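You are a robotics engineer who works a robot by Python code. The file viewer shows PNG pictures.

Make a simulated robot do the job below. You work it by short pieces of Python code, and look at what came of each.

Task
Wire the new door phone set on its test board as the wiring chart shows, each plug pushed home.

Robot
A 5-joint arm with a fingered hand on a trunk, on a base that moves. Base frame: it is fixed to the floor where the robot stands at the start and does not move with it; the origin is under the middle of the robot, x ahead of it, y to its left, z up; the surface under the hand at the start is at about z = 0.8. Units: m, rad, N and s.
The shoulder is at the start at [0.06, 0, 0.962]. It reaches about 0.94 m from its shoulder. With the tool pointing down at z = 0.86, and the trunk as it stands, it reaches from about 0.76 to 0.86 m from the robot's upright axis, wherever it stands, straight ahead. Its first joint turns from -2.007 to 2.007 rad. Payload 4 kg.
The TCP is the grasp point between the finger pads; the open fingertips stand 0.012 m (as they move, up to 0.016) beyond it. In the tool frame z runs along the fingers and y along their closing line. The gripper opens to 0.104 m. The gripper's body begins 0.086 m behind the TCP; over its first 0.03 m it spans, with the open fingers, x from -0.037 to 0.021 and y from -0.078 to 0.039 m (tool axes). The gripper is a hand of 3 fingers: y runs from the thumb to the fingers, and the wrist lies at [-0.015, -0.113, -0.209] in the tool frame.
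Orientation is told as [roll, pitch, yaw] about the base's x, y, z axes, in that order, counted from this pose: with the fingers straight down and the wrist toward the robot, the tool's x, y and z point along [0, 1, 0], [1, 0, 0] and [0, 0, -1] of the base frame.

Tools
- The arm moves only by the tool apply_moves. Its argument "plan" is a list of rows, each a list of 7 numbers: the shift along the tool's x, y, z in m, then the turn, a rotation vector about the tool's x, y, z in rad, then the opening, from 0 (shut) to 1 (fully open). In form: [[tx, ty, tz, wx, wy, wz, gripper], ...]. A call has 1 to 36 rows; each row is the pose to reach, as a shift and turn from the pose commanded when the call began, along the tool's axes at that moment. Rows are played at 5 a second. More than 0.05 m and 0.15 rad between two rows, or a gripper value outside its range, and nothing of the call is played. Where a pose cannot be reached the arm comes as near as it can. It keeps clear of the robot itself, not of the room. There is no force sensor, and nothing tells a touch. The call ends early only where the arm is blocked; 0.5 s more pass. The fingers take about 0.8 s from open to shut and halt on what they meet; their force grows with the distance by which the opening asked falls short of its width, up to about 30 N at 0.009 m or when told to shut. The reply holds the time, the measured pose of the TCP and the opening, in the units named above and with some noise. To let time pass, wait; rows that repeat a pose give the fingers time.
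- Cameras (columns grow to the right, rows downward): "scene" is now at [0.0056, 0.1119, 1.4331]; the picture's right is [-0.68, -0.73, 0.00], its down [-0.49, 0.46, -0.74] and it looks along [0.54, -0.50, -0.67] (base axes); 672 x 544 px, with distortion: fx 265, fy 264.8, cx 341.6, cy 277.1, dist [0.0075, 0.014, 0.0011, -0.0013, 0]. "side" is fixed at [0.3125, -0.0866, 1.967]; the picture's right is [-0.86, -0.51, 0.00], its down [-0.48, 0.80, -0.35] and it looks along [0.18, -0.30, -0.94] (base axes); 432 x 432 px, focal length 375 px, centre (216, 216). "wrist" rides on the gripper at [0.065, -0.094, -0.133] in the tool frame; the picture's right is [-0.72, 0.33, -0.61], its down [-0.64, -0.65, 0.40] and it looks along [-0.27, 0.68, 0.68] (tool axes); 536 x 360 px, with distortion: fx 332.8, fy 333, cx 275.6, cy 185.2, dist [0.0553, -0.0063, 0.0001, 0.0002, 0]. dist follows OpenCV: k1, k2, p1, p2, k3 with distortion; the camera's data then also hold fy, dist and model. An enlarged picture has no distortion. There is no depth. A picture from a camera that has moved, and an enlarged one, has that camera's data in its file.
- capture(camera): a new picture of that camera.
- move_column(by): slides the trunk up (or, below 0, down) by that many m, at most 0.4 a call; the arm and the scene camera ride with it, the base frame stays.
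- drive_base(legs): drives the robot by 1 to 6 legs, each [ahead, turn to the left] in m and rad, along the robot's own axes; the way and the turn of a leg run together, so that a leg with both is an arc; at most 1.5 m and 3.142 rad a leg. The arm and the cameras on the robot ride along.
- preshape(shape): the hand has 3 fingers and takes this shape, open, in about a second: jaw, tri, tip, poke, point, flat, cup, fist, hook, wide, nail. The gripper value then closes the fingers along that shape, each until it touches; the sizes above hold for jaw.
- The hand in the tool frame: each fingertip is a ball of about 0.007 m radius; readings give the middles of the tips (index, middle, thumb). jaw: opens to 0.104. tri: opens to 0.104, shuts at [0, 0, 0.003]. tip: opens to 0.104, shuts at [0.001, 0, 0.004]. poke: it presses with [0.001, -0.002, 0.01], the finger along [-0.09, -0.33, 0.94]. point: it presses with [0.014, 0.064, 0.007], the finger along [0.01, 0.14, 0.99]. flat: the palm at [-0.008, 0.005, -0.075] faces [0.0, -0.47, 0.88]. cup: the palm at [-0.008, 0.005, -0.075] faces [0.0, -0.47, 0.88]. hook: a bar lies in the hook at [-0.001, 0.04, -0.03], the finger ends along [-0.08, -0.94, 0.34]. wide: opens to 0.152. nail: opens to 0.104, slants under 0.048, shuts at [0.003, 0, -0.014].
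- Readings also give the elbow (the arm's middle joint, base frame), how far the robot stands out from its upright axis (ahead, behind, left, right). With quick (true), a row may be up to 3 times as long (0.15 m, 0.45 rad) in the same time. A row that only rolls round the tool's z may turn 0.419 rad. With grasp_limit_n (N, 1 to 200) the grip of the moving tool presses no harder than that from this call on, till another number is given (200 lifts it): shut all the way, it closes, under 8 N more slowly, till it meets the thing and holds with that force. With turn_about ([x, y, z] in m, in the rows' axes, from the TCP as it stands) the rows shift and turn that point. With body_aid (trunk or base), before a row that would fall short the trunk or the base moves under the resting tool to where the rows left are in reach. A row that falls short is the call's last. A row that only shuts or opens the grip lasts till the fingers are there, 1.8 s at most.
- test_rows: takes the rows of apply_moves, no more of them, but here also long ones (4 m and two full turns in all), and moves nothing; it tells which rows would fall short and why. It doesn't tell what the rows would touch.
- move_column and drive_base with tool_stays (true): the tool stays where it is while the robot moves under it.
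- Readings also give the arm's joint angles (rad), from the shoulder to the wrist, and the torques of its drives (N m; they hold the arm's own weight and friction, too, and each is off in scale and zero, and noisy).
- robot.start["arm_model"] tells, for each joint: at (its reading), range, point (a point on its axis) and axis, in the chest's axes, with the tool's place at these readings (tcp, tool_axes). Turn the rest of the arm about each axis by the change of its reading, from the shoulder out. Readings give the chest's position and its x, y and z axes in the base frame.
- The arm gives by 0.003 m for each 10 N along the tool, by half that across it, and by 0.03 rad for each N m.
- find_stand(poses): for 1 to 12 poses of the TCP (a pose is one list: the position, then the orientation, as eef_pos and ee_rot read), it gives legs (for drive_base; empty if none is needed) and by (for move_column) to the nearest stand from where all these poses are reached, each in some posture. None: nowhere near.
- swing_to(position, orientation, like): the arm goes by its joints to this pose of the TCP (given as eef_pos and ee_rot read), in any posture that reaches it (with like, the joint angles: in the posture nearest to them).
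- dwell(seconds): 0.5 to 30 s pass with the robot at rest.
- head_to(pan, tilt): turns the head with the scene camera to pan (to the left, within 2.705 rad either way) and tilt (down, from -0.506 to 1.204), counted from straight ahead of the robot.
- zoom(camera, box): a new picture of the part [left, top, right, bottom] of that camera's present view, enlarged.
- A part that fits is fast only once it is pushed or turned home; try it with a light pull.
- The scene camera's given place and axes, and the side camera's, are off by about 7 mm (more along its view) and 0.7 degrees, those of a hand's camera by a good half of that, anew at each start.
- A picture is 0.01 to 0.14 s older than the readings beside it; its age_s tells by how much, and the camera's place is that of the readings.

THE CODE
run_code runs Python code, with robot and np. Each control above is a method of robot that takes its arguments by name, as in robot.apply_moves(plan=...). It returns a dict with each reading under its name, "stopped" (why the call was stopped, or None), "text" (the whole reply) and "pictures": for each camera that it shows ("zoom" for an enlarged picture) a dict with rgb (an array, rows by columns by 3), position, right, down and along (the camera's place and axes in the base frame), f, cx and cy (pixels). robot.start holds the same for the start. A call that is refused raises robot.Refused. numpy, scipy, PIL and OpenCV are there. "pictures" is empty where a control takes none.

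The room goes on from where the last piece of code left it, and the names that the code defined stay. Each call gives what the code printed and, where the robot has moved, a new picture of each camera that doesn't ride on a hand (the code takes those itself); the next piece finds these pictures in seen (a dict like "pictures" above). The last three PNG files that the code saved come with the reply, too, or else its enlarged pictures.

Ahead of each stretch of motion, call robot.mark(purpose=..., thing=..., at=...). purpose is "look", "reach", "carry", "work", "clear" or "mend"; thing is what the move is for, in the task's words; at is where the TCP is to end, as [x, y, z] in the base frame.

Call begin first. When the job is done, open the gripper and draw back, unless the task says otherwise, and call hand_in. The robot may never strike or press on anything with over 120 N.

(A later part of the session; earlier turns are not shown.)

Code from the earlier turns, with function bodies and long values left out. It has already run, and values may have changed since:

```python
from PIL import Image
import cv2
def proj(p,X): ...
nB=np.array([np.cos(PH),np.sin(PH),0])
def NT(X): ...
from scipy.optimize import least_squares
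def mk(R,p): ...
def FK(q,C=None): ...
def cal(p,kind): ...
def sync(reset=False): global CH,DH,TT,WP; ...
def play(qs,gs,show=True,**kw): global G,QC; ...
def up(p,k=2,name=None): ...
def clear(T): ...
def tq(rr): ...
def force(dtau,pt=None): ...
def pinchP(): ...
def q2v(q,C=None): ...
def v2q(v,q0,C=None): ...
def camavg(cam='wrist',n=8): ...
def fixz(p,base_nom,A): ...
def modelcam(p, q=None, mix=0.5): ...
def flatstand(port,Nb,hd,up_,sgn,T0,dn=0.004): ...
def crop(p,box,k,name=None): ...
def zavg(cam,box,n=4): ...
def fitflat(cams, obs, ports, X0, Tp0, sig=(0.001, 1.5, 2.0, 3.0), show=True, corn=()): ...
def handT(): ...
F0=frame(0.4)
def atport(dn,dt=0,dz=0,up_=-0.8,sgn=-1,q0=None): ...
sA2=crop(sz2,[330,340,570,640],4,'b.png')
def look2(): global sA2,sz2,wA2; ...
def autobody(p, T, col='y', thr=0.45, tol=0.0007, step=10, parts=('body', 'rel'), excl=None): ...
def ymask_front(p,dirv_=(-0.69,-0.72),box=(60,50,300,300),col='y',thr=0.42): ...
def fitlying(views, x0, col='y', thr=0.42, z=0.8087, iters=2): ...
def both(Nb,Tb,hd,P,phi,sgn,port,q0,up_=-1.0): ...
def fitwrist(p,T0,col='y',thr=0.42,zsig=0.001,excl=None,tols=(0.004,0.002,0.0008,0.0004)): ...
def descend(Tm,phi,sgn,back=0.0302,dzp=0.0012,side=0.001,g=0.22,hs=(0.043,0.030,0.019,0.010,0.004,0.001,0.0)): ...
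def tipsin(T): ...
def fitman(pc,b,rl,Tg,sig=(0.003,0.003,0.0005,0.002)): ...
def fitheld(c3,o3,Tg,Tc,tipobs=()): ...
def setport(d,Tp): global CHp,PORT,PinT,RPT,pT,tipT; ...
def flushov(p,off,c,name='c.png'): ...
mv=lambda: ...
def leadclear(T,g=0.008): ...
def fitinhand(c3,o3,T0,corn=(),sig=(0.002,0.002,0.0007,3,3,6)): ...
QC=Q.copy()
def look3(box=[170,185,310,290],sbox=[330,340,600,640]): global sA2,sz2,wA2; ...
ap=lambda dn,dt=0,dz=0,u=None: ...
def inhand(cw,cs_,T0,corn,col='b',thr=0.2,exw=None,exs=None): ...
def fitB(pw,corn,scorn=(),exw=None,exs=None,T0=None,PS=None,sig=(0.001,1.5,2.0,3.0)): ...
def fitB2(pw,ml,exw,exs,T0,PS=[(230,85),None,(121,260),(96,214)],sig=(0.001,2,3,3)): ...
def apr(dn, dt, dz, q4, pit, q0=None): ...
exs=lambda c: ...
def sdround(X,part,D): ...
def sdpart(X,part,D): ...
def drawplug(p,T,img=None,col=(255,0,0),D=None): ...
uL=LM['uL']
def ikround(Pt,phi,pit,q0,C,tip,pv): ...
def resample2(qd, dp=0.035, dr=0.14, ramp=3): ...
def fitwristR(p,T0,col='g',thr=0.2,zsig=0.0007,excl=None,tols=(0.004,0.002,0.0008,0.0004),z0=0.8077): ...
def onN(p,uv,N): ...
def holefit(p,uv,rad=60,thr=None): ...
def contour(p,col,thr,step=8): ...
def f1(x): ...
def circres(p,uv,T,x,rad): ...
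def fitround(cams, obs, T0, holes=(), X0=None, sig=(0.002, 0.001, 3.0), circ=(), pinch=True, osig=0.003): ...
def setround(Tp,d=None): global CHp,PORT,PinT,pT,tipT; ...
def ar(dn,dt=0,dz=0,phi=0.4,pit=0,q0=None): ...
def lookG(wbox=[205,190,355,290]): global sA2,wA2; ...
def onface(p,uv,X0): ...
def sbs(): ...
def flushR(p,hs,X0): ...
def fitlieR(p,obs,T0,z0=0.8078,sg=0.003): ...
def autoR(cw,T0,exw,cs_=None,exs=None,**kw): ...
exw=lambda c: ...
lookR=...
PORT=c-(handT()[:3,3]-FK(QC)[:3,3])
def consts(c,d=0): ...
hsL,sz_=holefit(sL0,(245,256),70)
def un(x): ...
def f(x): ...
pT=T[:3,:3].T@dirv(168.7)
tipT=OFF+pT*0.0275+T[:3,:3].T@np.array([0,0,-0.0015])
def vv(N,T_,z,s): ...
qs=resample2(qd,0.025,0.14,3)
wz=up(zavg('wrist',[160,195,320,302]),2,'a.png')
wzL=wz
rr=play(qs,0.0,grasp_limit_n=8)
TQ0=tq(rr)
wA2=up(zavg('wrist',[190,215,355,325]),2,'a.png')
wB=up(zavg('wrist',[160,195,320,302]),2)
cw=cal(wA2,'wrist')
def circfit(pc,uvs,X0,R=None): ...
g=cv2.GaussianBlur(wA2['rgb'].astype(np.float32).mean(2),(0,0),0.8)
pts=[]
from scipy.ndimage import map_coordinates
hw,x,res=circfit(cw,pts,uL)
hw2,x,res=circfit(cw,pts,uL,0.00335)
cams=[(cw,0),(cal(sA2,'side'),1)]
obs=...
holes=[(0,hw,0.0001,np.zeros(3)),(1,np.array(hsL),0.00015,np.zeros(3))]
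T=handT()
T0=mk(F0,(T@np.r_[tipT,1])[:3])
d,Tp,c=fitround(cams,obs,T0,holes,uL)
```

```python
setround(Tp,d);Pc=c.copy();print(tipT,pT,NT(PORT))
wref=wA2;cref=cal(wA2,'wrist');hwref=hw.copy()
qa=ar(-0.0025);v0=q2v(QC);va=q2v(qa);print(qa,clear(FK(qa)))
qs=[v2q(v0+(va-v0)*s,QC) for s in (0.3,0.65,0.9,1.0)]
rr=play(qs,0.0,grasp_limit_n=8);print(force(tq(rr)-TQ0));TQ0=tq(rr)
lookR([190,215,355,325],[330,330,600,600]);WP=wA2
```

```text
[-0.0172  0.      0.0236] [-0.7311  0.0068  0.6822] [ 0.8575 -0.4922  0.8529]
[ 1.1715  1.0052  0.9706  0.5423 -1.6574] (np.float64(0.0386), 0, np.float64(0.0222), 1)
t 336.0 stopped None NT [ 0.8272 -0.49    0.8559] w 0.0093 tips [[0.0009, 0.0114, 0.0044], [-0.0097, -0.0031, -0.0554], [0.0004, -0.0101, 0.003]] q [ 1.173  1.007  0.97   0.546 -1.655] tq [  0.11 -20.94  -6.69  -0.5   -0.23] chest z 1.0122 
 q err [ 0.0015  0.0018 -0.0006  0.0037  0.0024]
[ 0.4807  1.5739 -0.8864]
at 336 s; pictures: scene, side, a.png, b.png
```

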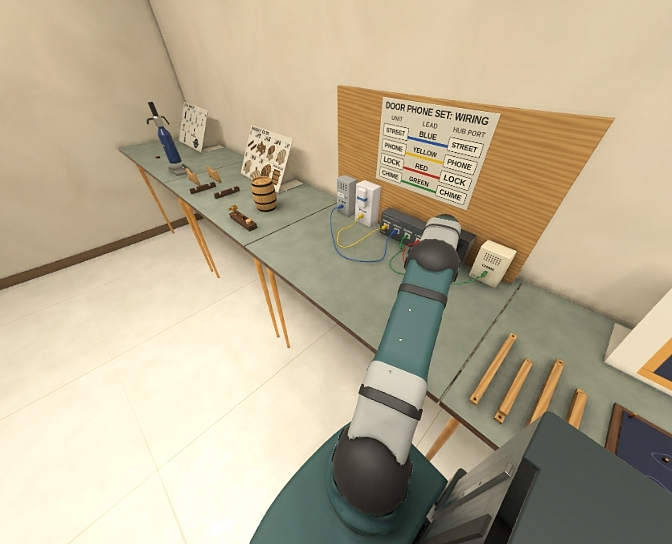

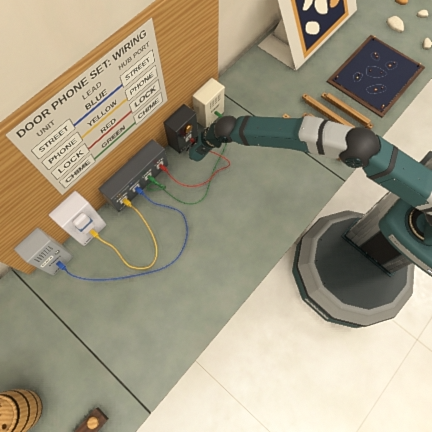

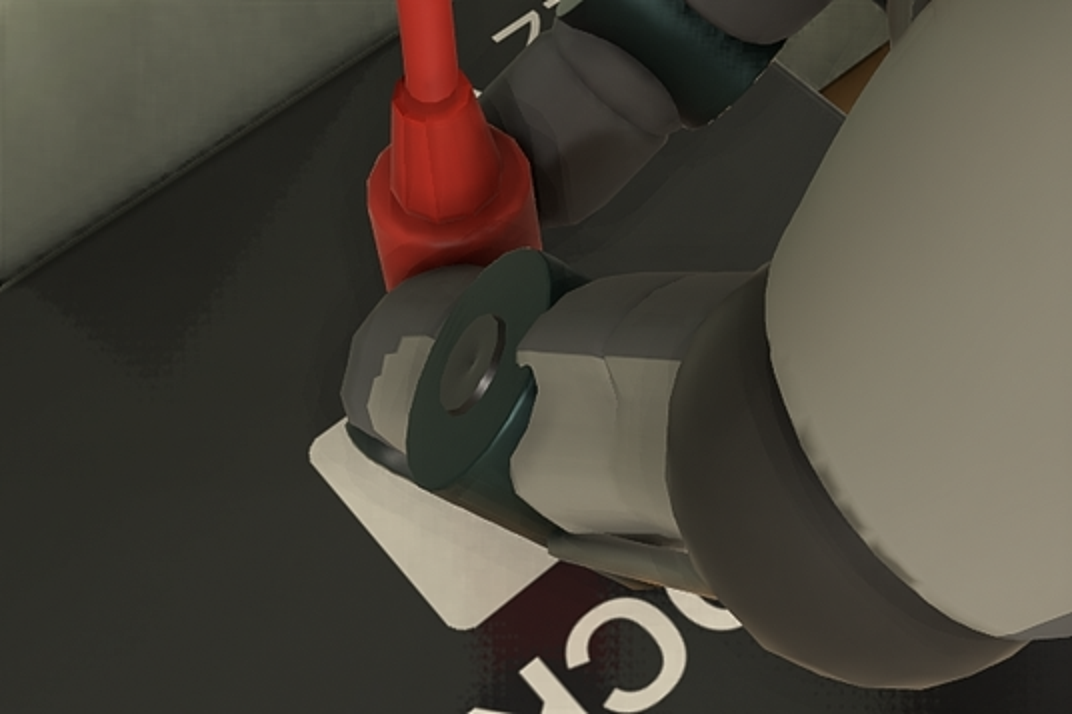

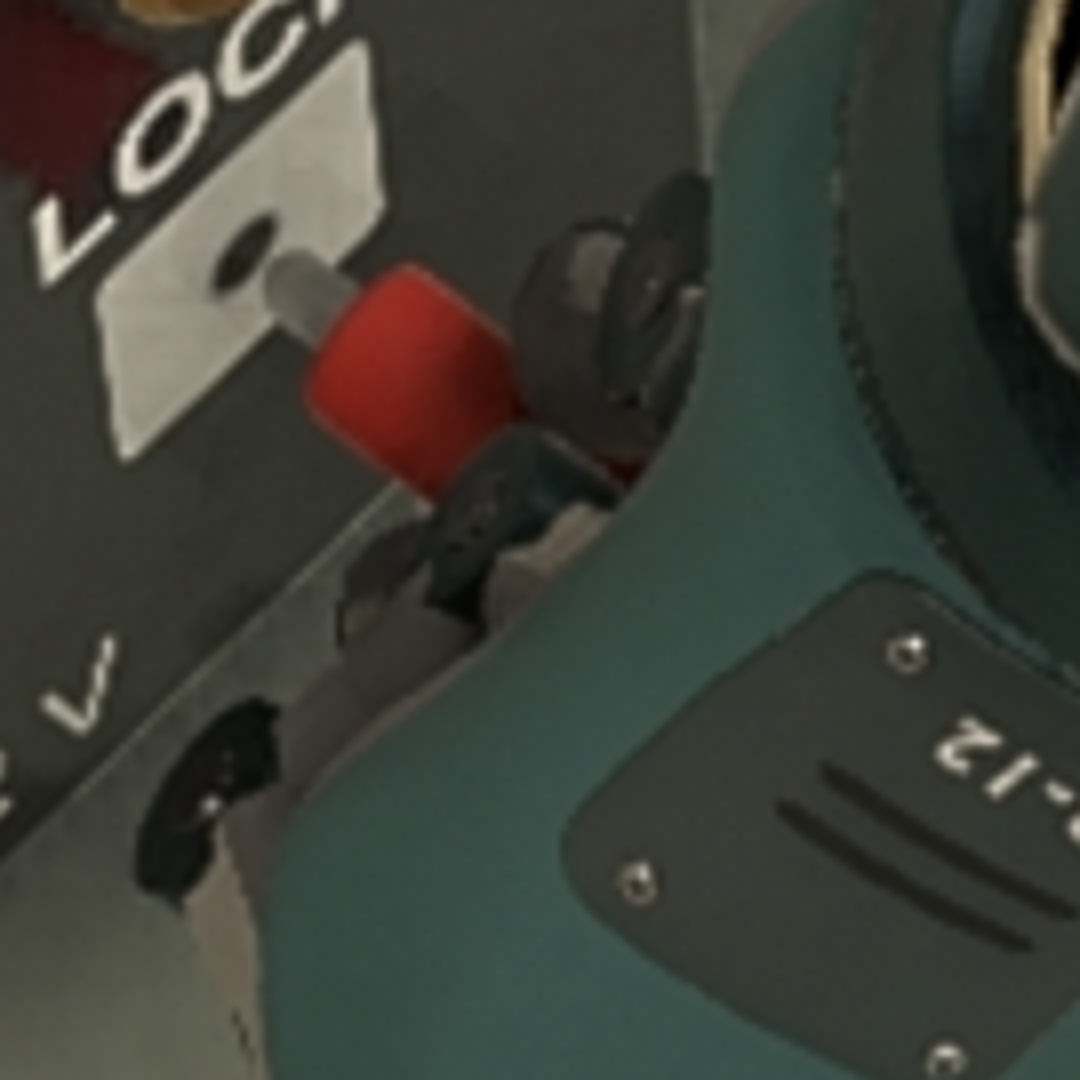

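```python
def edgepts(p,a,b,n=12,half=10):
    g=cv2.GaussianBlur(p['rgb'].astype(np.float32).mean(2),(0,0),0.8);a=np.array(a,float);b=np.array(b,float);t=(b-a)/np.linalg.norm(b-a);nn=np.array([-t[1],t[0]]);out=[]
    for s in np.linspace(0,1,n):
        c_=a+(b-a)*s;rs=np.arange(-half,half,0.1);v=map_coordinates(g,[c_[1]+rs*nn[1]-0.5,c_[0]+rs*nn[0]-0.5],order=1);m=(v[:15].mean()+v[-15:].mean())/2
        i=np.argmin(np.abs(v-m)+1e-3*np.abs(rs));out.append(c_+rs[i]*nn)
    return out
def facexy(pc,uvs,X0): return np.array([F0.T@(onface(pc,u,X0)-X0) for u in uvs])[:,1:]
ch=onface(cref,hwref,Pc)
eR=facexy(cref,edgepts(wref,(355,572),(455,697)),ch);eB=facexy(cref,edgepts(wref,(355,531),(405,492)),ch);eT=facexy(cref,edgepts(wref,(540,697),(655,600)),ch)
print((1000*eR).round(2).T,(1000*eB).round(2).T,(1000*eT).round(2).T)
def holefromplate(p,R,B,Tt):
    pc=cal(p,'wrist');a=facexy(pc,edgepts(p,*R),Pc);dy=a[:,0].mean()-eR[:,0].mean();zs=[]
    if B: zs.append(facexy(pc,edgepts(p,*B,6,7),Pc)[:,1].mean()-eB[:,1].mean())
    if Tt: zs.append(facexy(pc,edgepts(p,*Tt,8,8),Pc)[:,1].mean()-eT[:,1].mean())
    print('dy',dy,'dz',zs);return proj(pc,Pc+F0@np.array([0,dy,np.mean(zs)]))
hw=holefromplate(wA2,((325,482),(435,615)),((320,437),(338,424)),((488,616),(540,573)));print(hw)
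cams=[(cal(wA2,'wrist'),0),(cal(sA2,'side'),1)]
obs=[(0,'body',[(385,149),(367,181),(367,208),(375,245),(382,272),(387,290),(492,125),(513,135),(529,163),(535,205),(541,243)],0.00015),
(0,'rel',[(390,103),(390,130),(390,160),(470,83),(482,112),(495,143),(394,83)],0.00015),
(1,'body',[(305,387),(318,350),(347,306),(383,272),(408,263),(424,268),(465,302),(505,336),(310,410),(365,453),(425,497)],0.0003),
(1,'pin',[(263,285),(271,262),(292,250),(315,255),(350,279),(270,310),(290,330),(310,345)],0.0003)]
holes=[(0,hw,0.00015,np.zeros(3)),(1,np.array(hsL),0.00015,np.zeros(3))]
T0=mk(F0,(handT()@np.r_[tipT,1])[:3])
d,Tp,c=fitround(cams,obs,T0,holes,Pc)
```

```text
[[-14.14 -14.14 -14.14 -14.15 -14.16 -14.16 -14.16 -14.17 -14.17 -14.17 -14.18 -14.18]
 [ -8.39  -6.89  -5.41  -3.94  -2.49  -1.05   0.37   1.78   3.18   4.56   5.93   7.29]] [[-11.69 -11.17 -10.65 -10.14  -9.61  -9.09  -8.57  -8.05  -7.52  -6.99  -6.47  -5.94]
 [-11.97 -11.97 -11.98 -11.97 -11.97 -11.96 -11.96 -11.96 -11.96 -11.96 -11.94 -11.94]] [[-8.84 -7.69 -6.53 -5.37 -4.21 -3.04 -1.86 -0.68  0.51  1.71  2.91  4.12]
 [12.13 12.14 12.15 12.16 12.16 12.16 12.17 12.18 12.18 12.19 12.2  12.2 ]]
dy -1.701775863327537e-05 dz [np.float64(0.0006046742007634245), np.float64(0.0006547119908263954)]
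[504.6209 441.6639]
rms 0.64 max 1.8 41 shift [-0.5  0.   0.1] [ 0.5 -1.3] cam off [ 3.  -0.3] tip [ 0.8561 -0.4929  0.8528] phi,pitch(up+) [-0.9 -0.5] +- [0.6 0.4]
port [ 0.8584 -0.4923  0.8527] port-tip mm [ 2.29  0.67 -0.1 ] +- [0.24 0.18 0.34]
tip in plug frame mm (along, up, across) [-25.9  10.9  -4.7]
tip in plug frame mm (along, up, across) [-26.4  -6.6   7.9]
at 336 s; pictures: a.png, b.png
```

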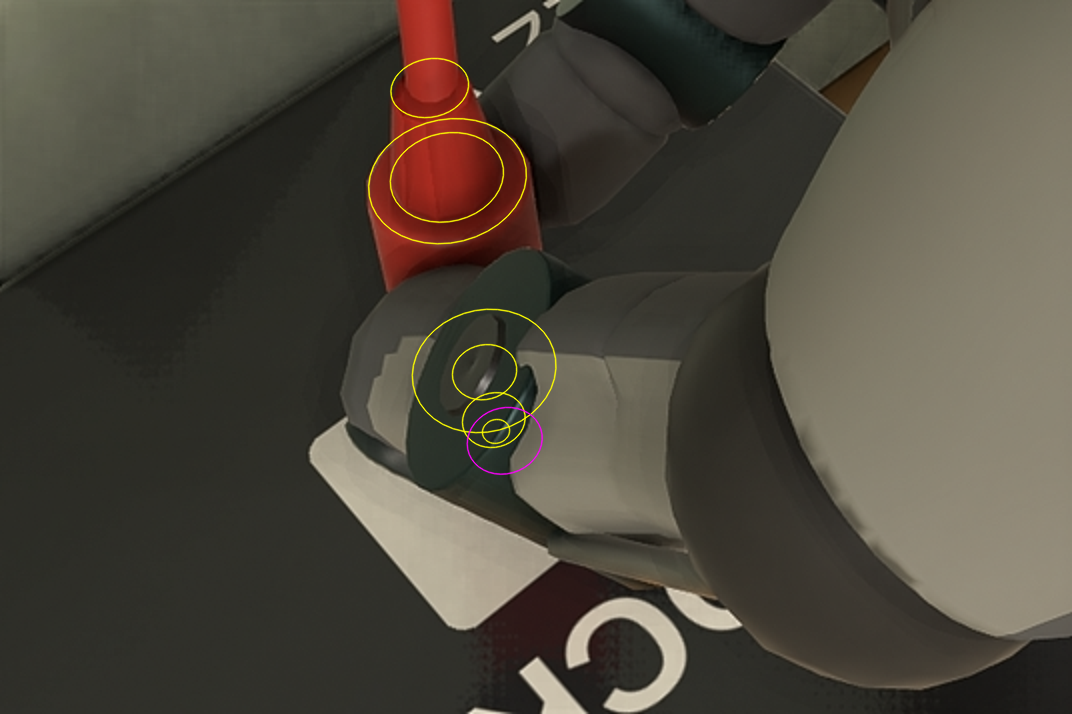

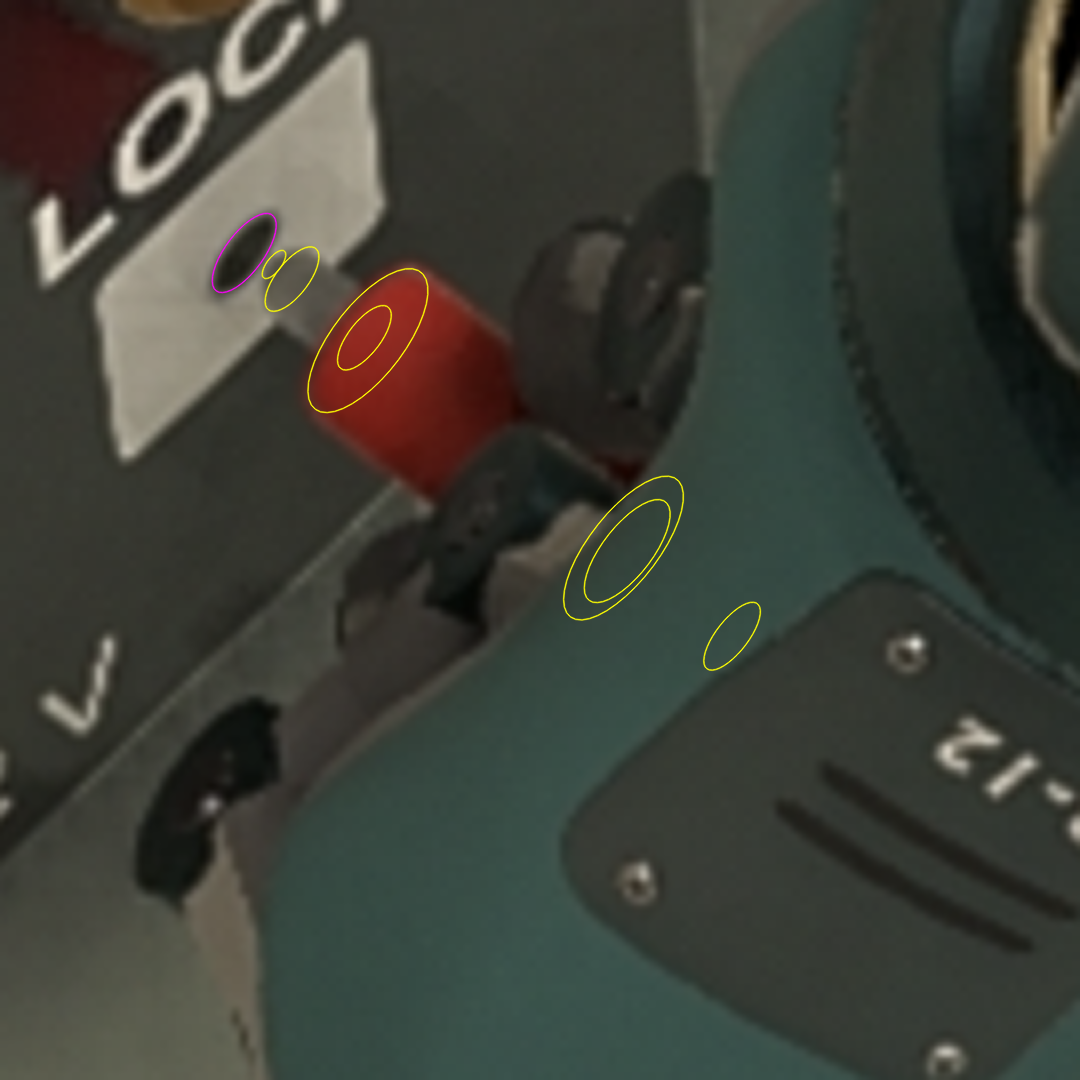

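```python
setround(Tp,d);Pc=c.copy()
robot.mark(purpose='work',thing='push red plug home in the LOCK unit port',at=list(map(float,pinchP()+0.012*nB)))
rr=play([ar(-0.0015,-0.0001,0,0.1),ar(-0.0003,-0.0001,0,0.1),ar(0.0012,-0.0001,0,0.1),ar(0.0028,-0.0001,0,0.1),ar(0.0045,-0.0001,0,0.1)],0.0,grasp_limit_n=9);print(force(tq(rr)-TQ0))
lookR([190,215,355,325],[330,330,600,600]);WP=wA2
```

```text
t 337.5 stopped None NT [ 0.8328 -0.4897  0.8573] w 0.0081 tips [[0.0014, 0.0112, 0.004], [-0.0091, -0.0035, -0.0559], [0.0004, -0.0101, 0.003]] q [ 1.175  1.023  0.944  0.552 -1.679] tq [  0.28 -20.37  -7.56  -0.99  -0.3 ] chest z 1.0122 
 q err [ 0.0011 -0.0048  0.0125 -0.0033  0.003 ]
[-3.4486 -0.8482  1.0126]
at 337 s; pictures: scene, side, a.png, b.png
```

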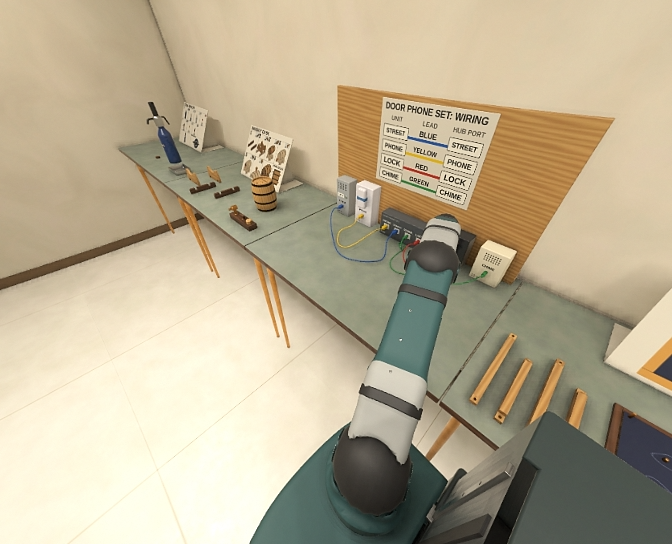

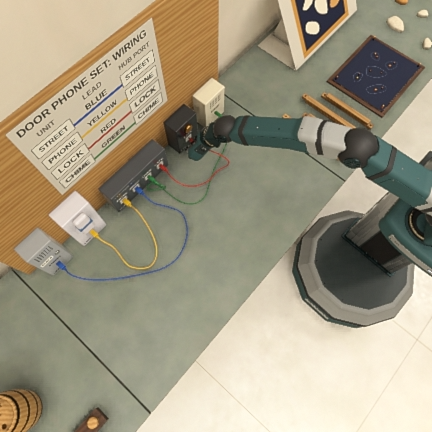

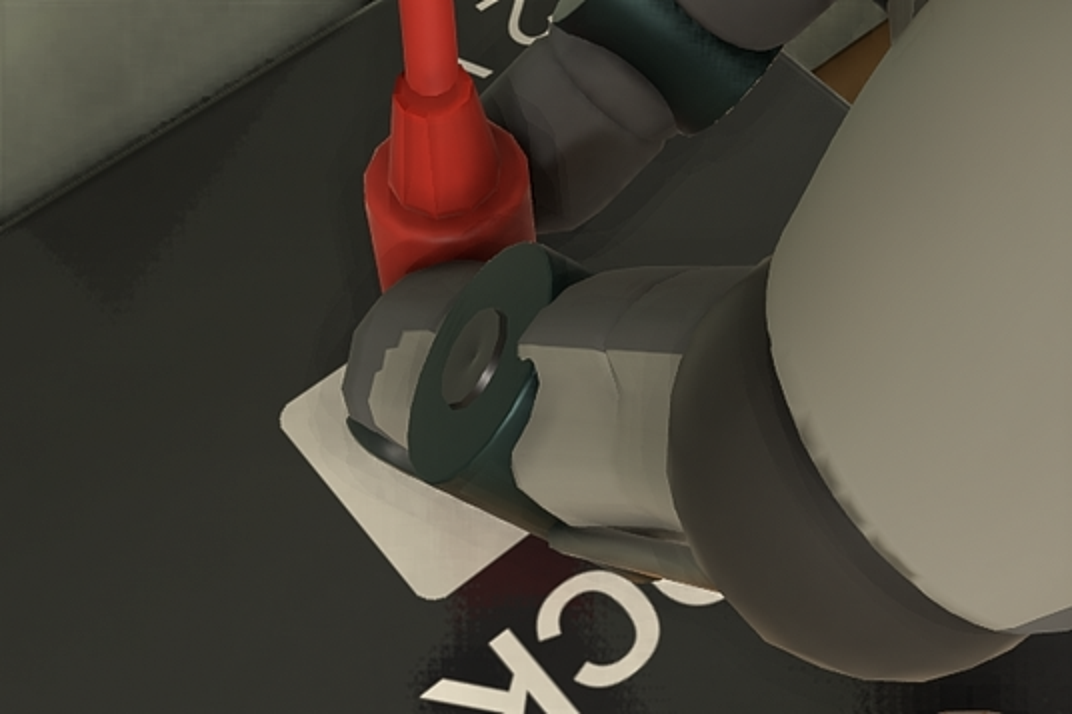

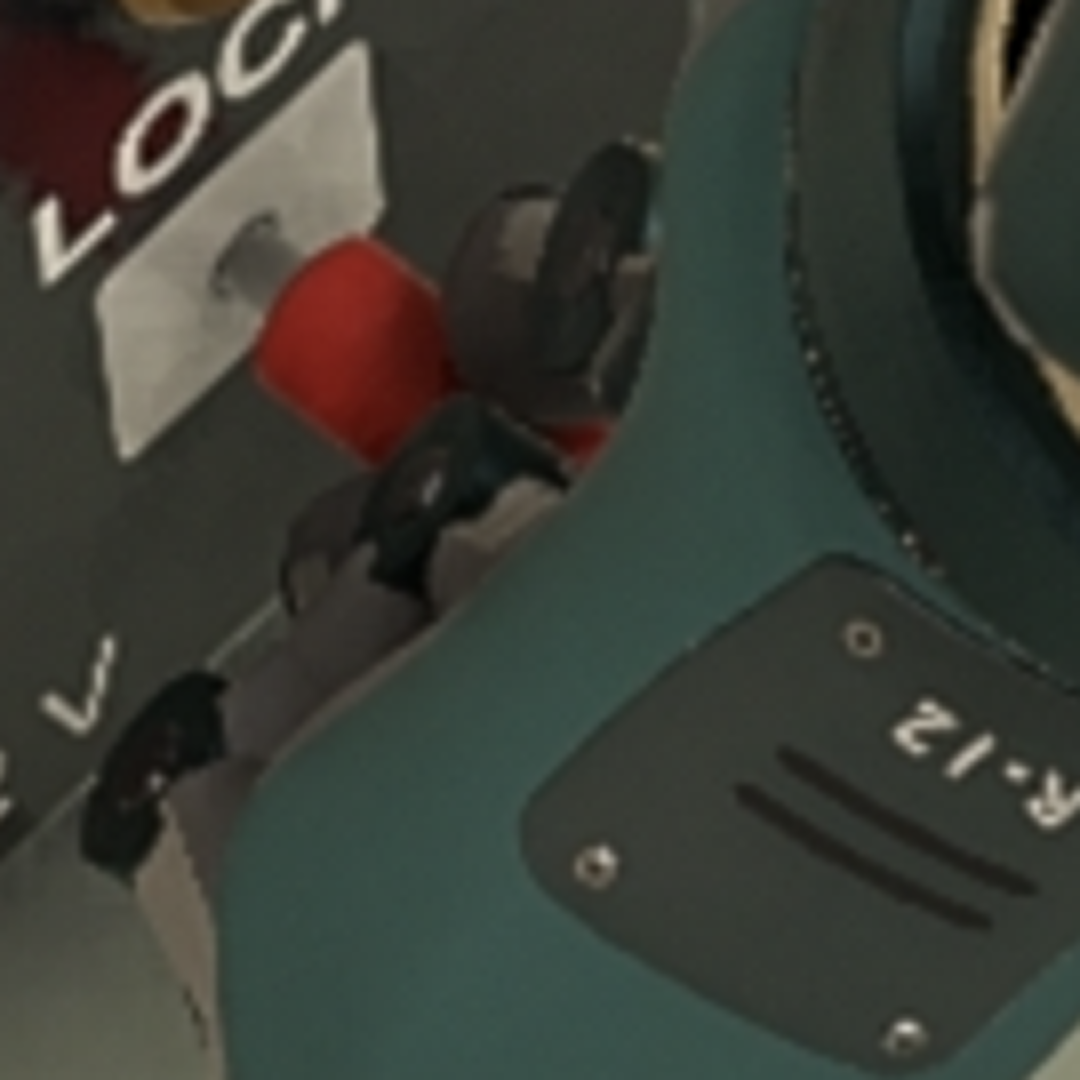

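```python
hw=holefromplate(wA2,((297,447),(405,582)),((292,402),(330,376)),((455,586),(515,542)));print(hw)
cams=[(cal(wA2,'wrist'),0),(cal(sA2,'side'),1)]
obs=[(0,'body',[(384,143),(364,175),(364,202),(371,240),(378,270),(383,292),(492,122),(511,133),(527,160),(531,200),(535,238)],0.00015),
(0,'rel',[(391,100),(389,130),(388,160),(471,77),(482,108),(494,140),(398,77)],0.00015),
(1,'body',[(255,358),(268,320),(297,277),(333,243),(358,235),(374,240),(410,270),(438,295),(261,380),(315,422),(370,466)],0.0003),
(1,'pin',[(285,242),(300,255),(245,302),(262,314)],0.0004)]
holes=[(0,hw,0.00015,np.zeros(3)),(1,np.array(hsL),0.00015,np.zeros(3))]
T0=mk(F0,(handT()@np.r_[tipT,1])[:3])
d,Tp,c=fitround(cams,obs,T0,holes,Pc)
```

```text
dy -0.0015635938558117759 dz [np.float64(-0.001638524050882096), np.float64(-0.0015047765217594405)]
[478.9984 411.3864]
rms 0.68 max 1.8 37 shift [-0.4 -0.  -0.4] [ 1.5 -1.1] cam off [ 4.8 -0.4] tip [ 0.8597 -0.4939  0.8516] phi,pitch(up+) [-0.7 -1.5] +- [0.6 0.4]
port [ 0.8577 -0.494   0.8515] port-tip mm [-2.02 -0.07 -0.13] +- [0.26 0.2  0.35]
tip in plug frame mm (along, up, across) [-26.2  10.8  -4.4]
tip in plug frame mm (along, up, across) [-26.2  -6.4   8.3]
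at 337 s; pictures: a.png, b.png
```

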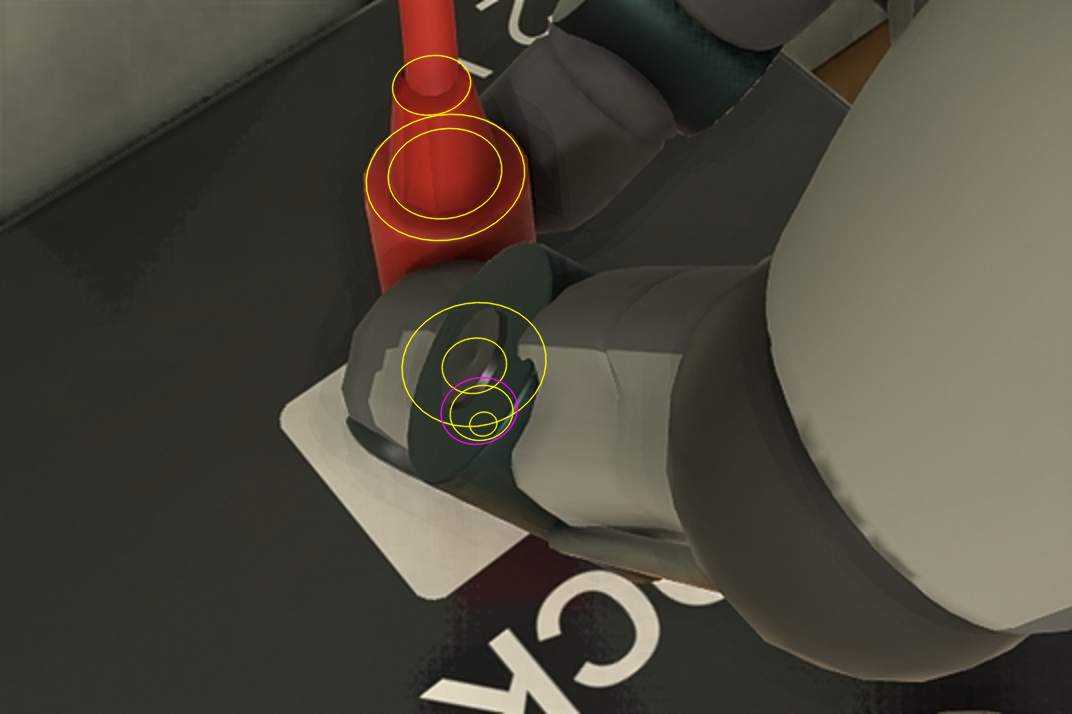

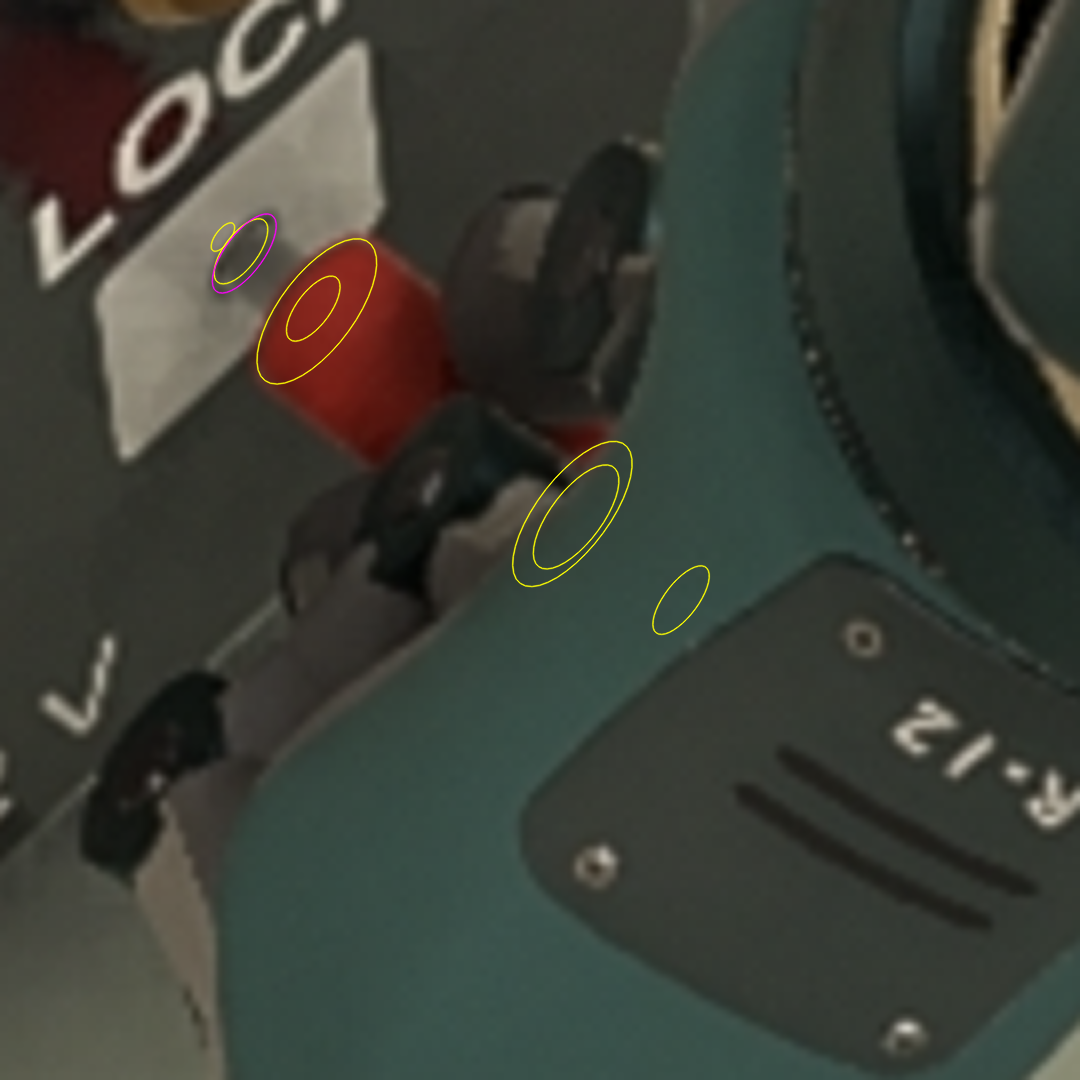

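```python
rr=play([ar(0.0057,-0.0004,-0.0003,0.1),ar(0.007,-0.0006,-0.0006,0.1),ar(0.0083,-0.0007,-0.0007,0.1),ar(0.0095,-0.0007,-0.0008,0.1)],0.0,grasp_limit_n=10);print(force(tq(rr)-TQ0))
lookR([190,215,355,325],[330,330,600,600]);WP=wA2
```

```text
t 338.6 stopped None NT [ 0.836  -0.4895  0.8563] w 0.0086 tips [[0.0014, 0.0112, 0.004], [-0.0088, -0.0031, -0.0576], [0.0016, -0.0092, 0.002]] q [ 1.176  1.04   0.913  0.567 -1.681] tq [  2.62 -20.73  -8.71  -1.87  -0.5 ] chest z 1.012 
 q err [-0.0007 -0.0092  0.0201 -0.0062  0.0045]
[-8.9893  0.5572  1.4801]
at 339 s; pictures: scene, side, a.png, b.png
```

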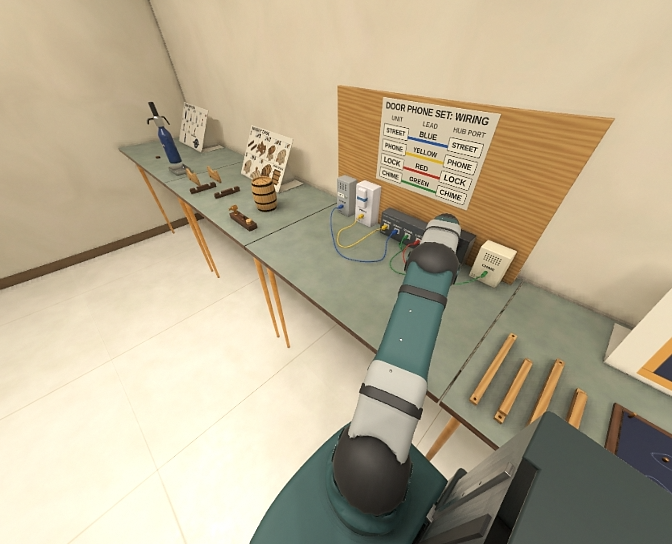

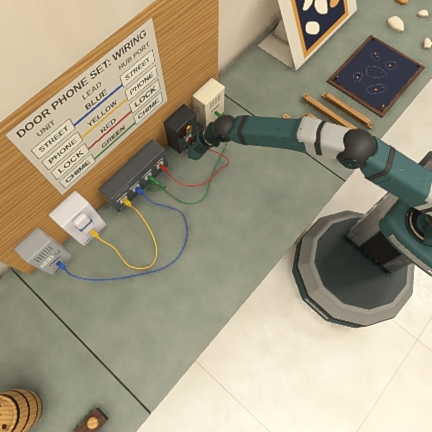

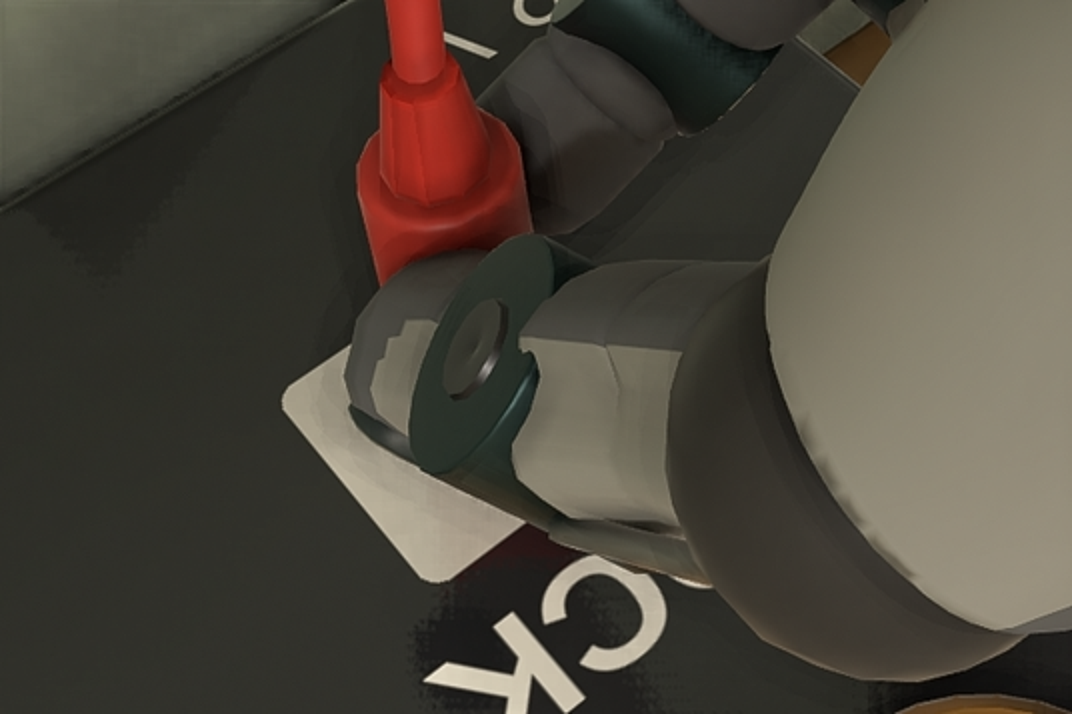

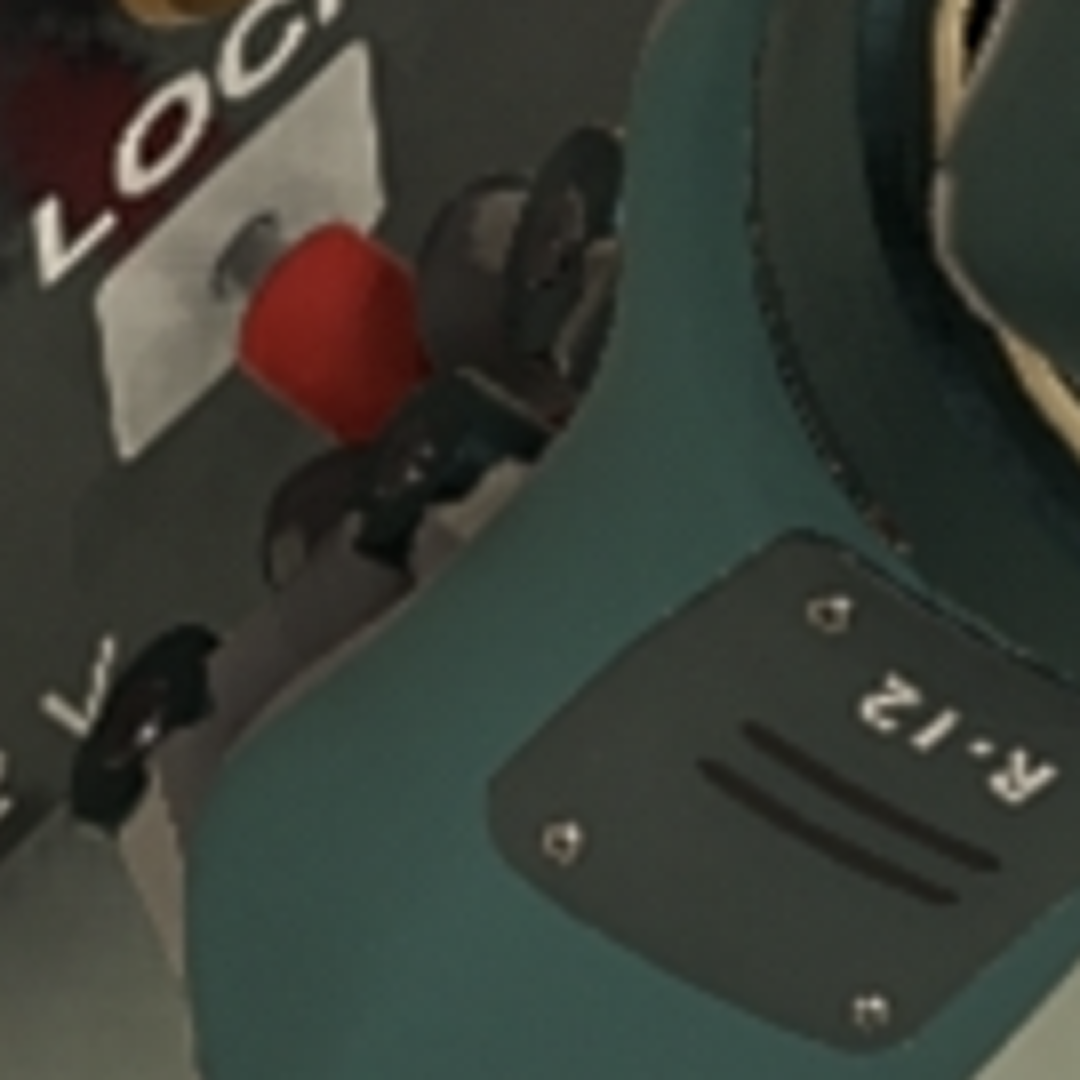

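```python
hw=holefromplate(wA2,((299,430),(408,565)),((295,383),(335,355)),((462,569),(512,532)));print(hw)
cams=[(cal(wA2,'wrist'),0),(cal(sA2,'side'),1)]
obs=[(0,'body',[(376,132),(357,164),(357,192),(365,228),(373,260),(379,283),(484,111),(503,121),(520,148),(526,190),(532,230)],0.00015),
(0,'rel',[(379,88),(379,118),(379,148),(460,65),(472,96),(484,126),(386,65)],0.00015),
(1,'body',[(238,342),(251,305),(279,263),(314,230),(339,222),(355,227),(388,252),(412,273),(244,364),(295,406),(340,442)],0.0003)]
holes=[(0,hw,0.00015,np.zeros(3)),(1,np.array(hsL),0.00015,np.zeros(3))]
T0=mk(F0,(handT()@np.r_[tipT,1])[:3])
d,Tp,c=fitround(cams,obs,T0,holes,Pc)
```

```text
dy -0.0007783235541364841 dz [np.float64(-0.0010943998679617904), np.float64(-0.0011670746047098834)]
[484.4762 392.6745]
rms 0.62 max 2.3 33 shift [-1.8 -0.3 -0.5] [ 0.3 -0. ] cam off [ 3.4 -0.2] tip [ 0.8628 -0.493   0.8511] phi,pitch(up+) [ 0.4 -0.3] +- [0.7 0.5]
port [ 0.8586 -0.4929  0.8514] port-tip mm [-4.21  0.08  0.37] +- [0.25 0.22 0.37]
tip in plug frame mm (along, up, across) [-24.7  11.   -4.3]
tip in plug frame mm (along, up, across) [-26.2  -5.5   7.8]
at 339 s; pictures: a.png, b.png
```

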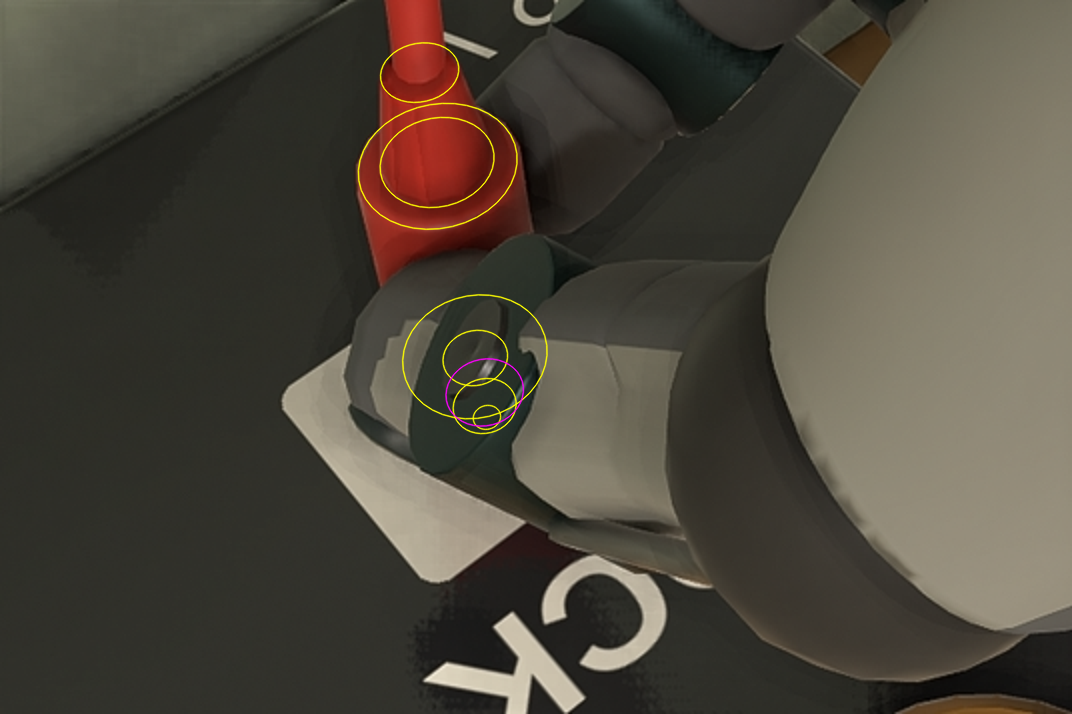

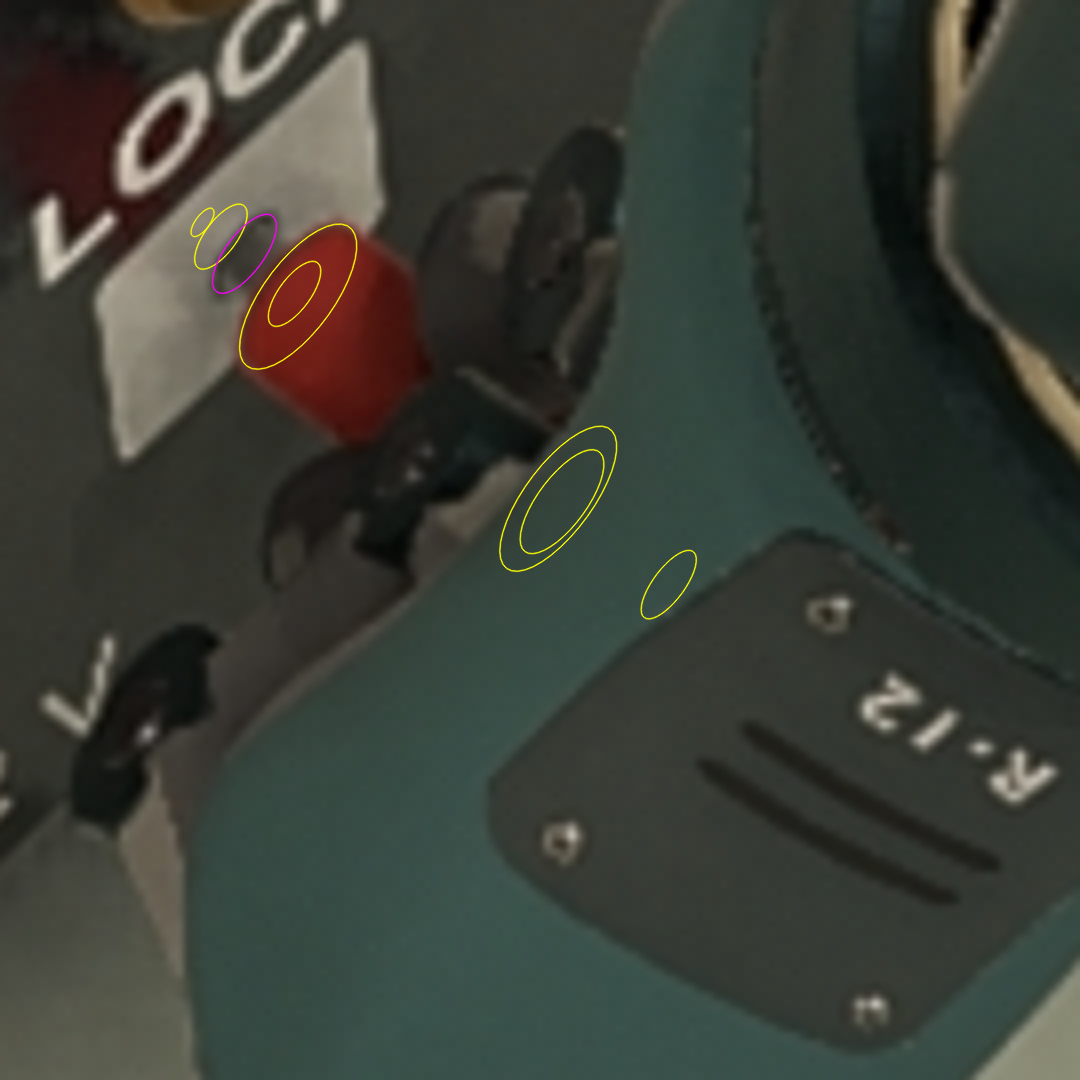

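```python
rr=play([ar(0.011,-0.0008,-0.0009,0.1),ar(0.0125,-0.0009,-0.001,0.1),ar(0.014,-0.001,-0.0011,0.1),ar(0.0155,-0.001,-0.0011,0.1)],0.0,grasp_limit_n=11.5);print(force(tq(rr)-TQ0))
lookR([190,215,355,325],[330,330,600,600]);WP=wA2
```

```text
t 339.7 stopped None NT [ 0.8431 -0.4883  0.8579] w 0.006 tips [[0.0009, 0.0069, 0.003], [-0.0094, -0.0036, -0.0545], [0.0007, -0.0052, 0.0006]] q [ 1.178  1.066  0.86   0.588 -1.682] tq [  5.27 -17.15  -5.1   -0.66  -0.36] chest z 1.012 
 q err [-0.0016 -0.0101  0.0178 -0.0097  0.007 ]
[-6.528   4.8011  5.8191]
at 340 s; pictures: scene, side, a.png, b.png
```

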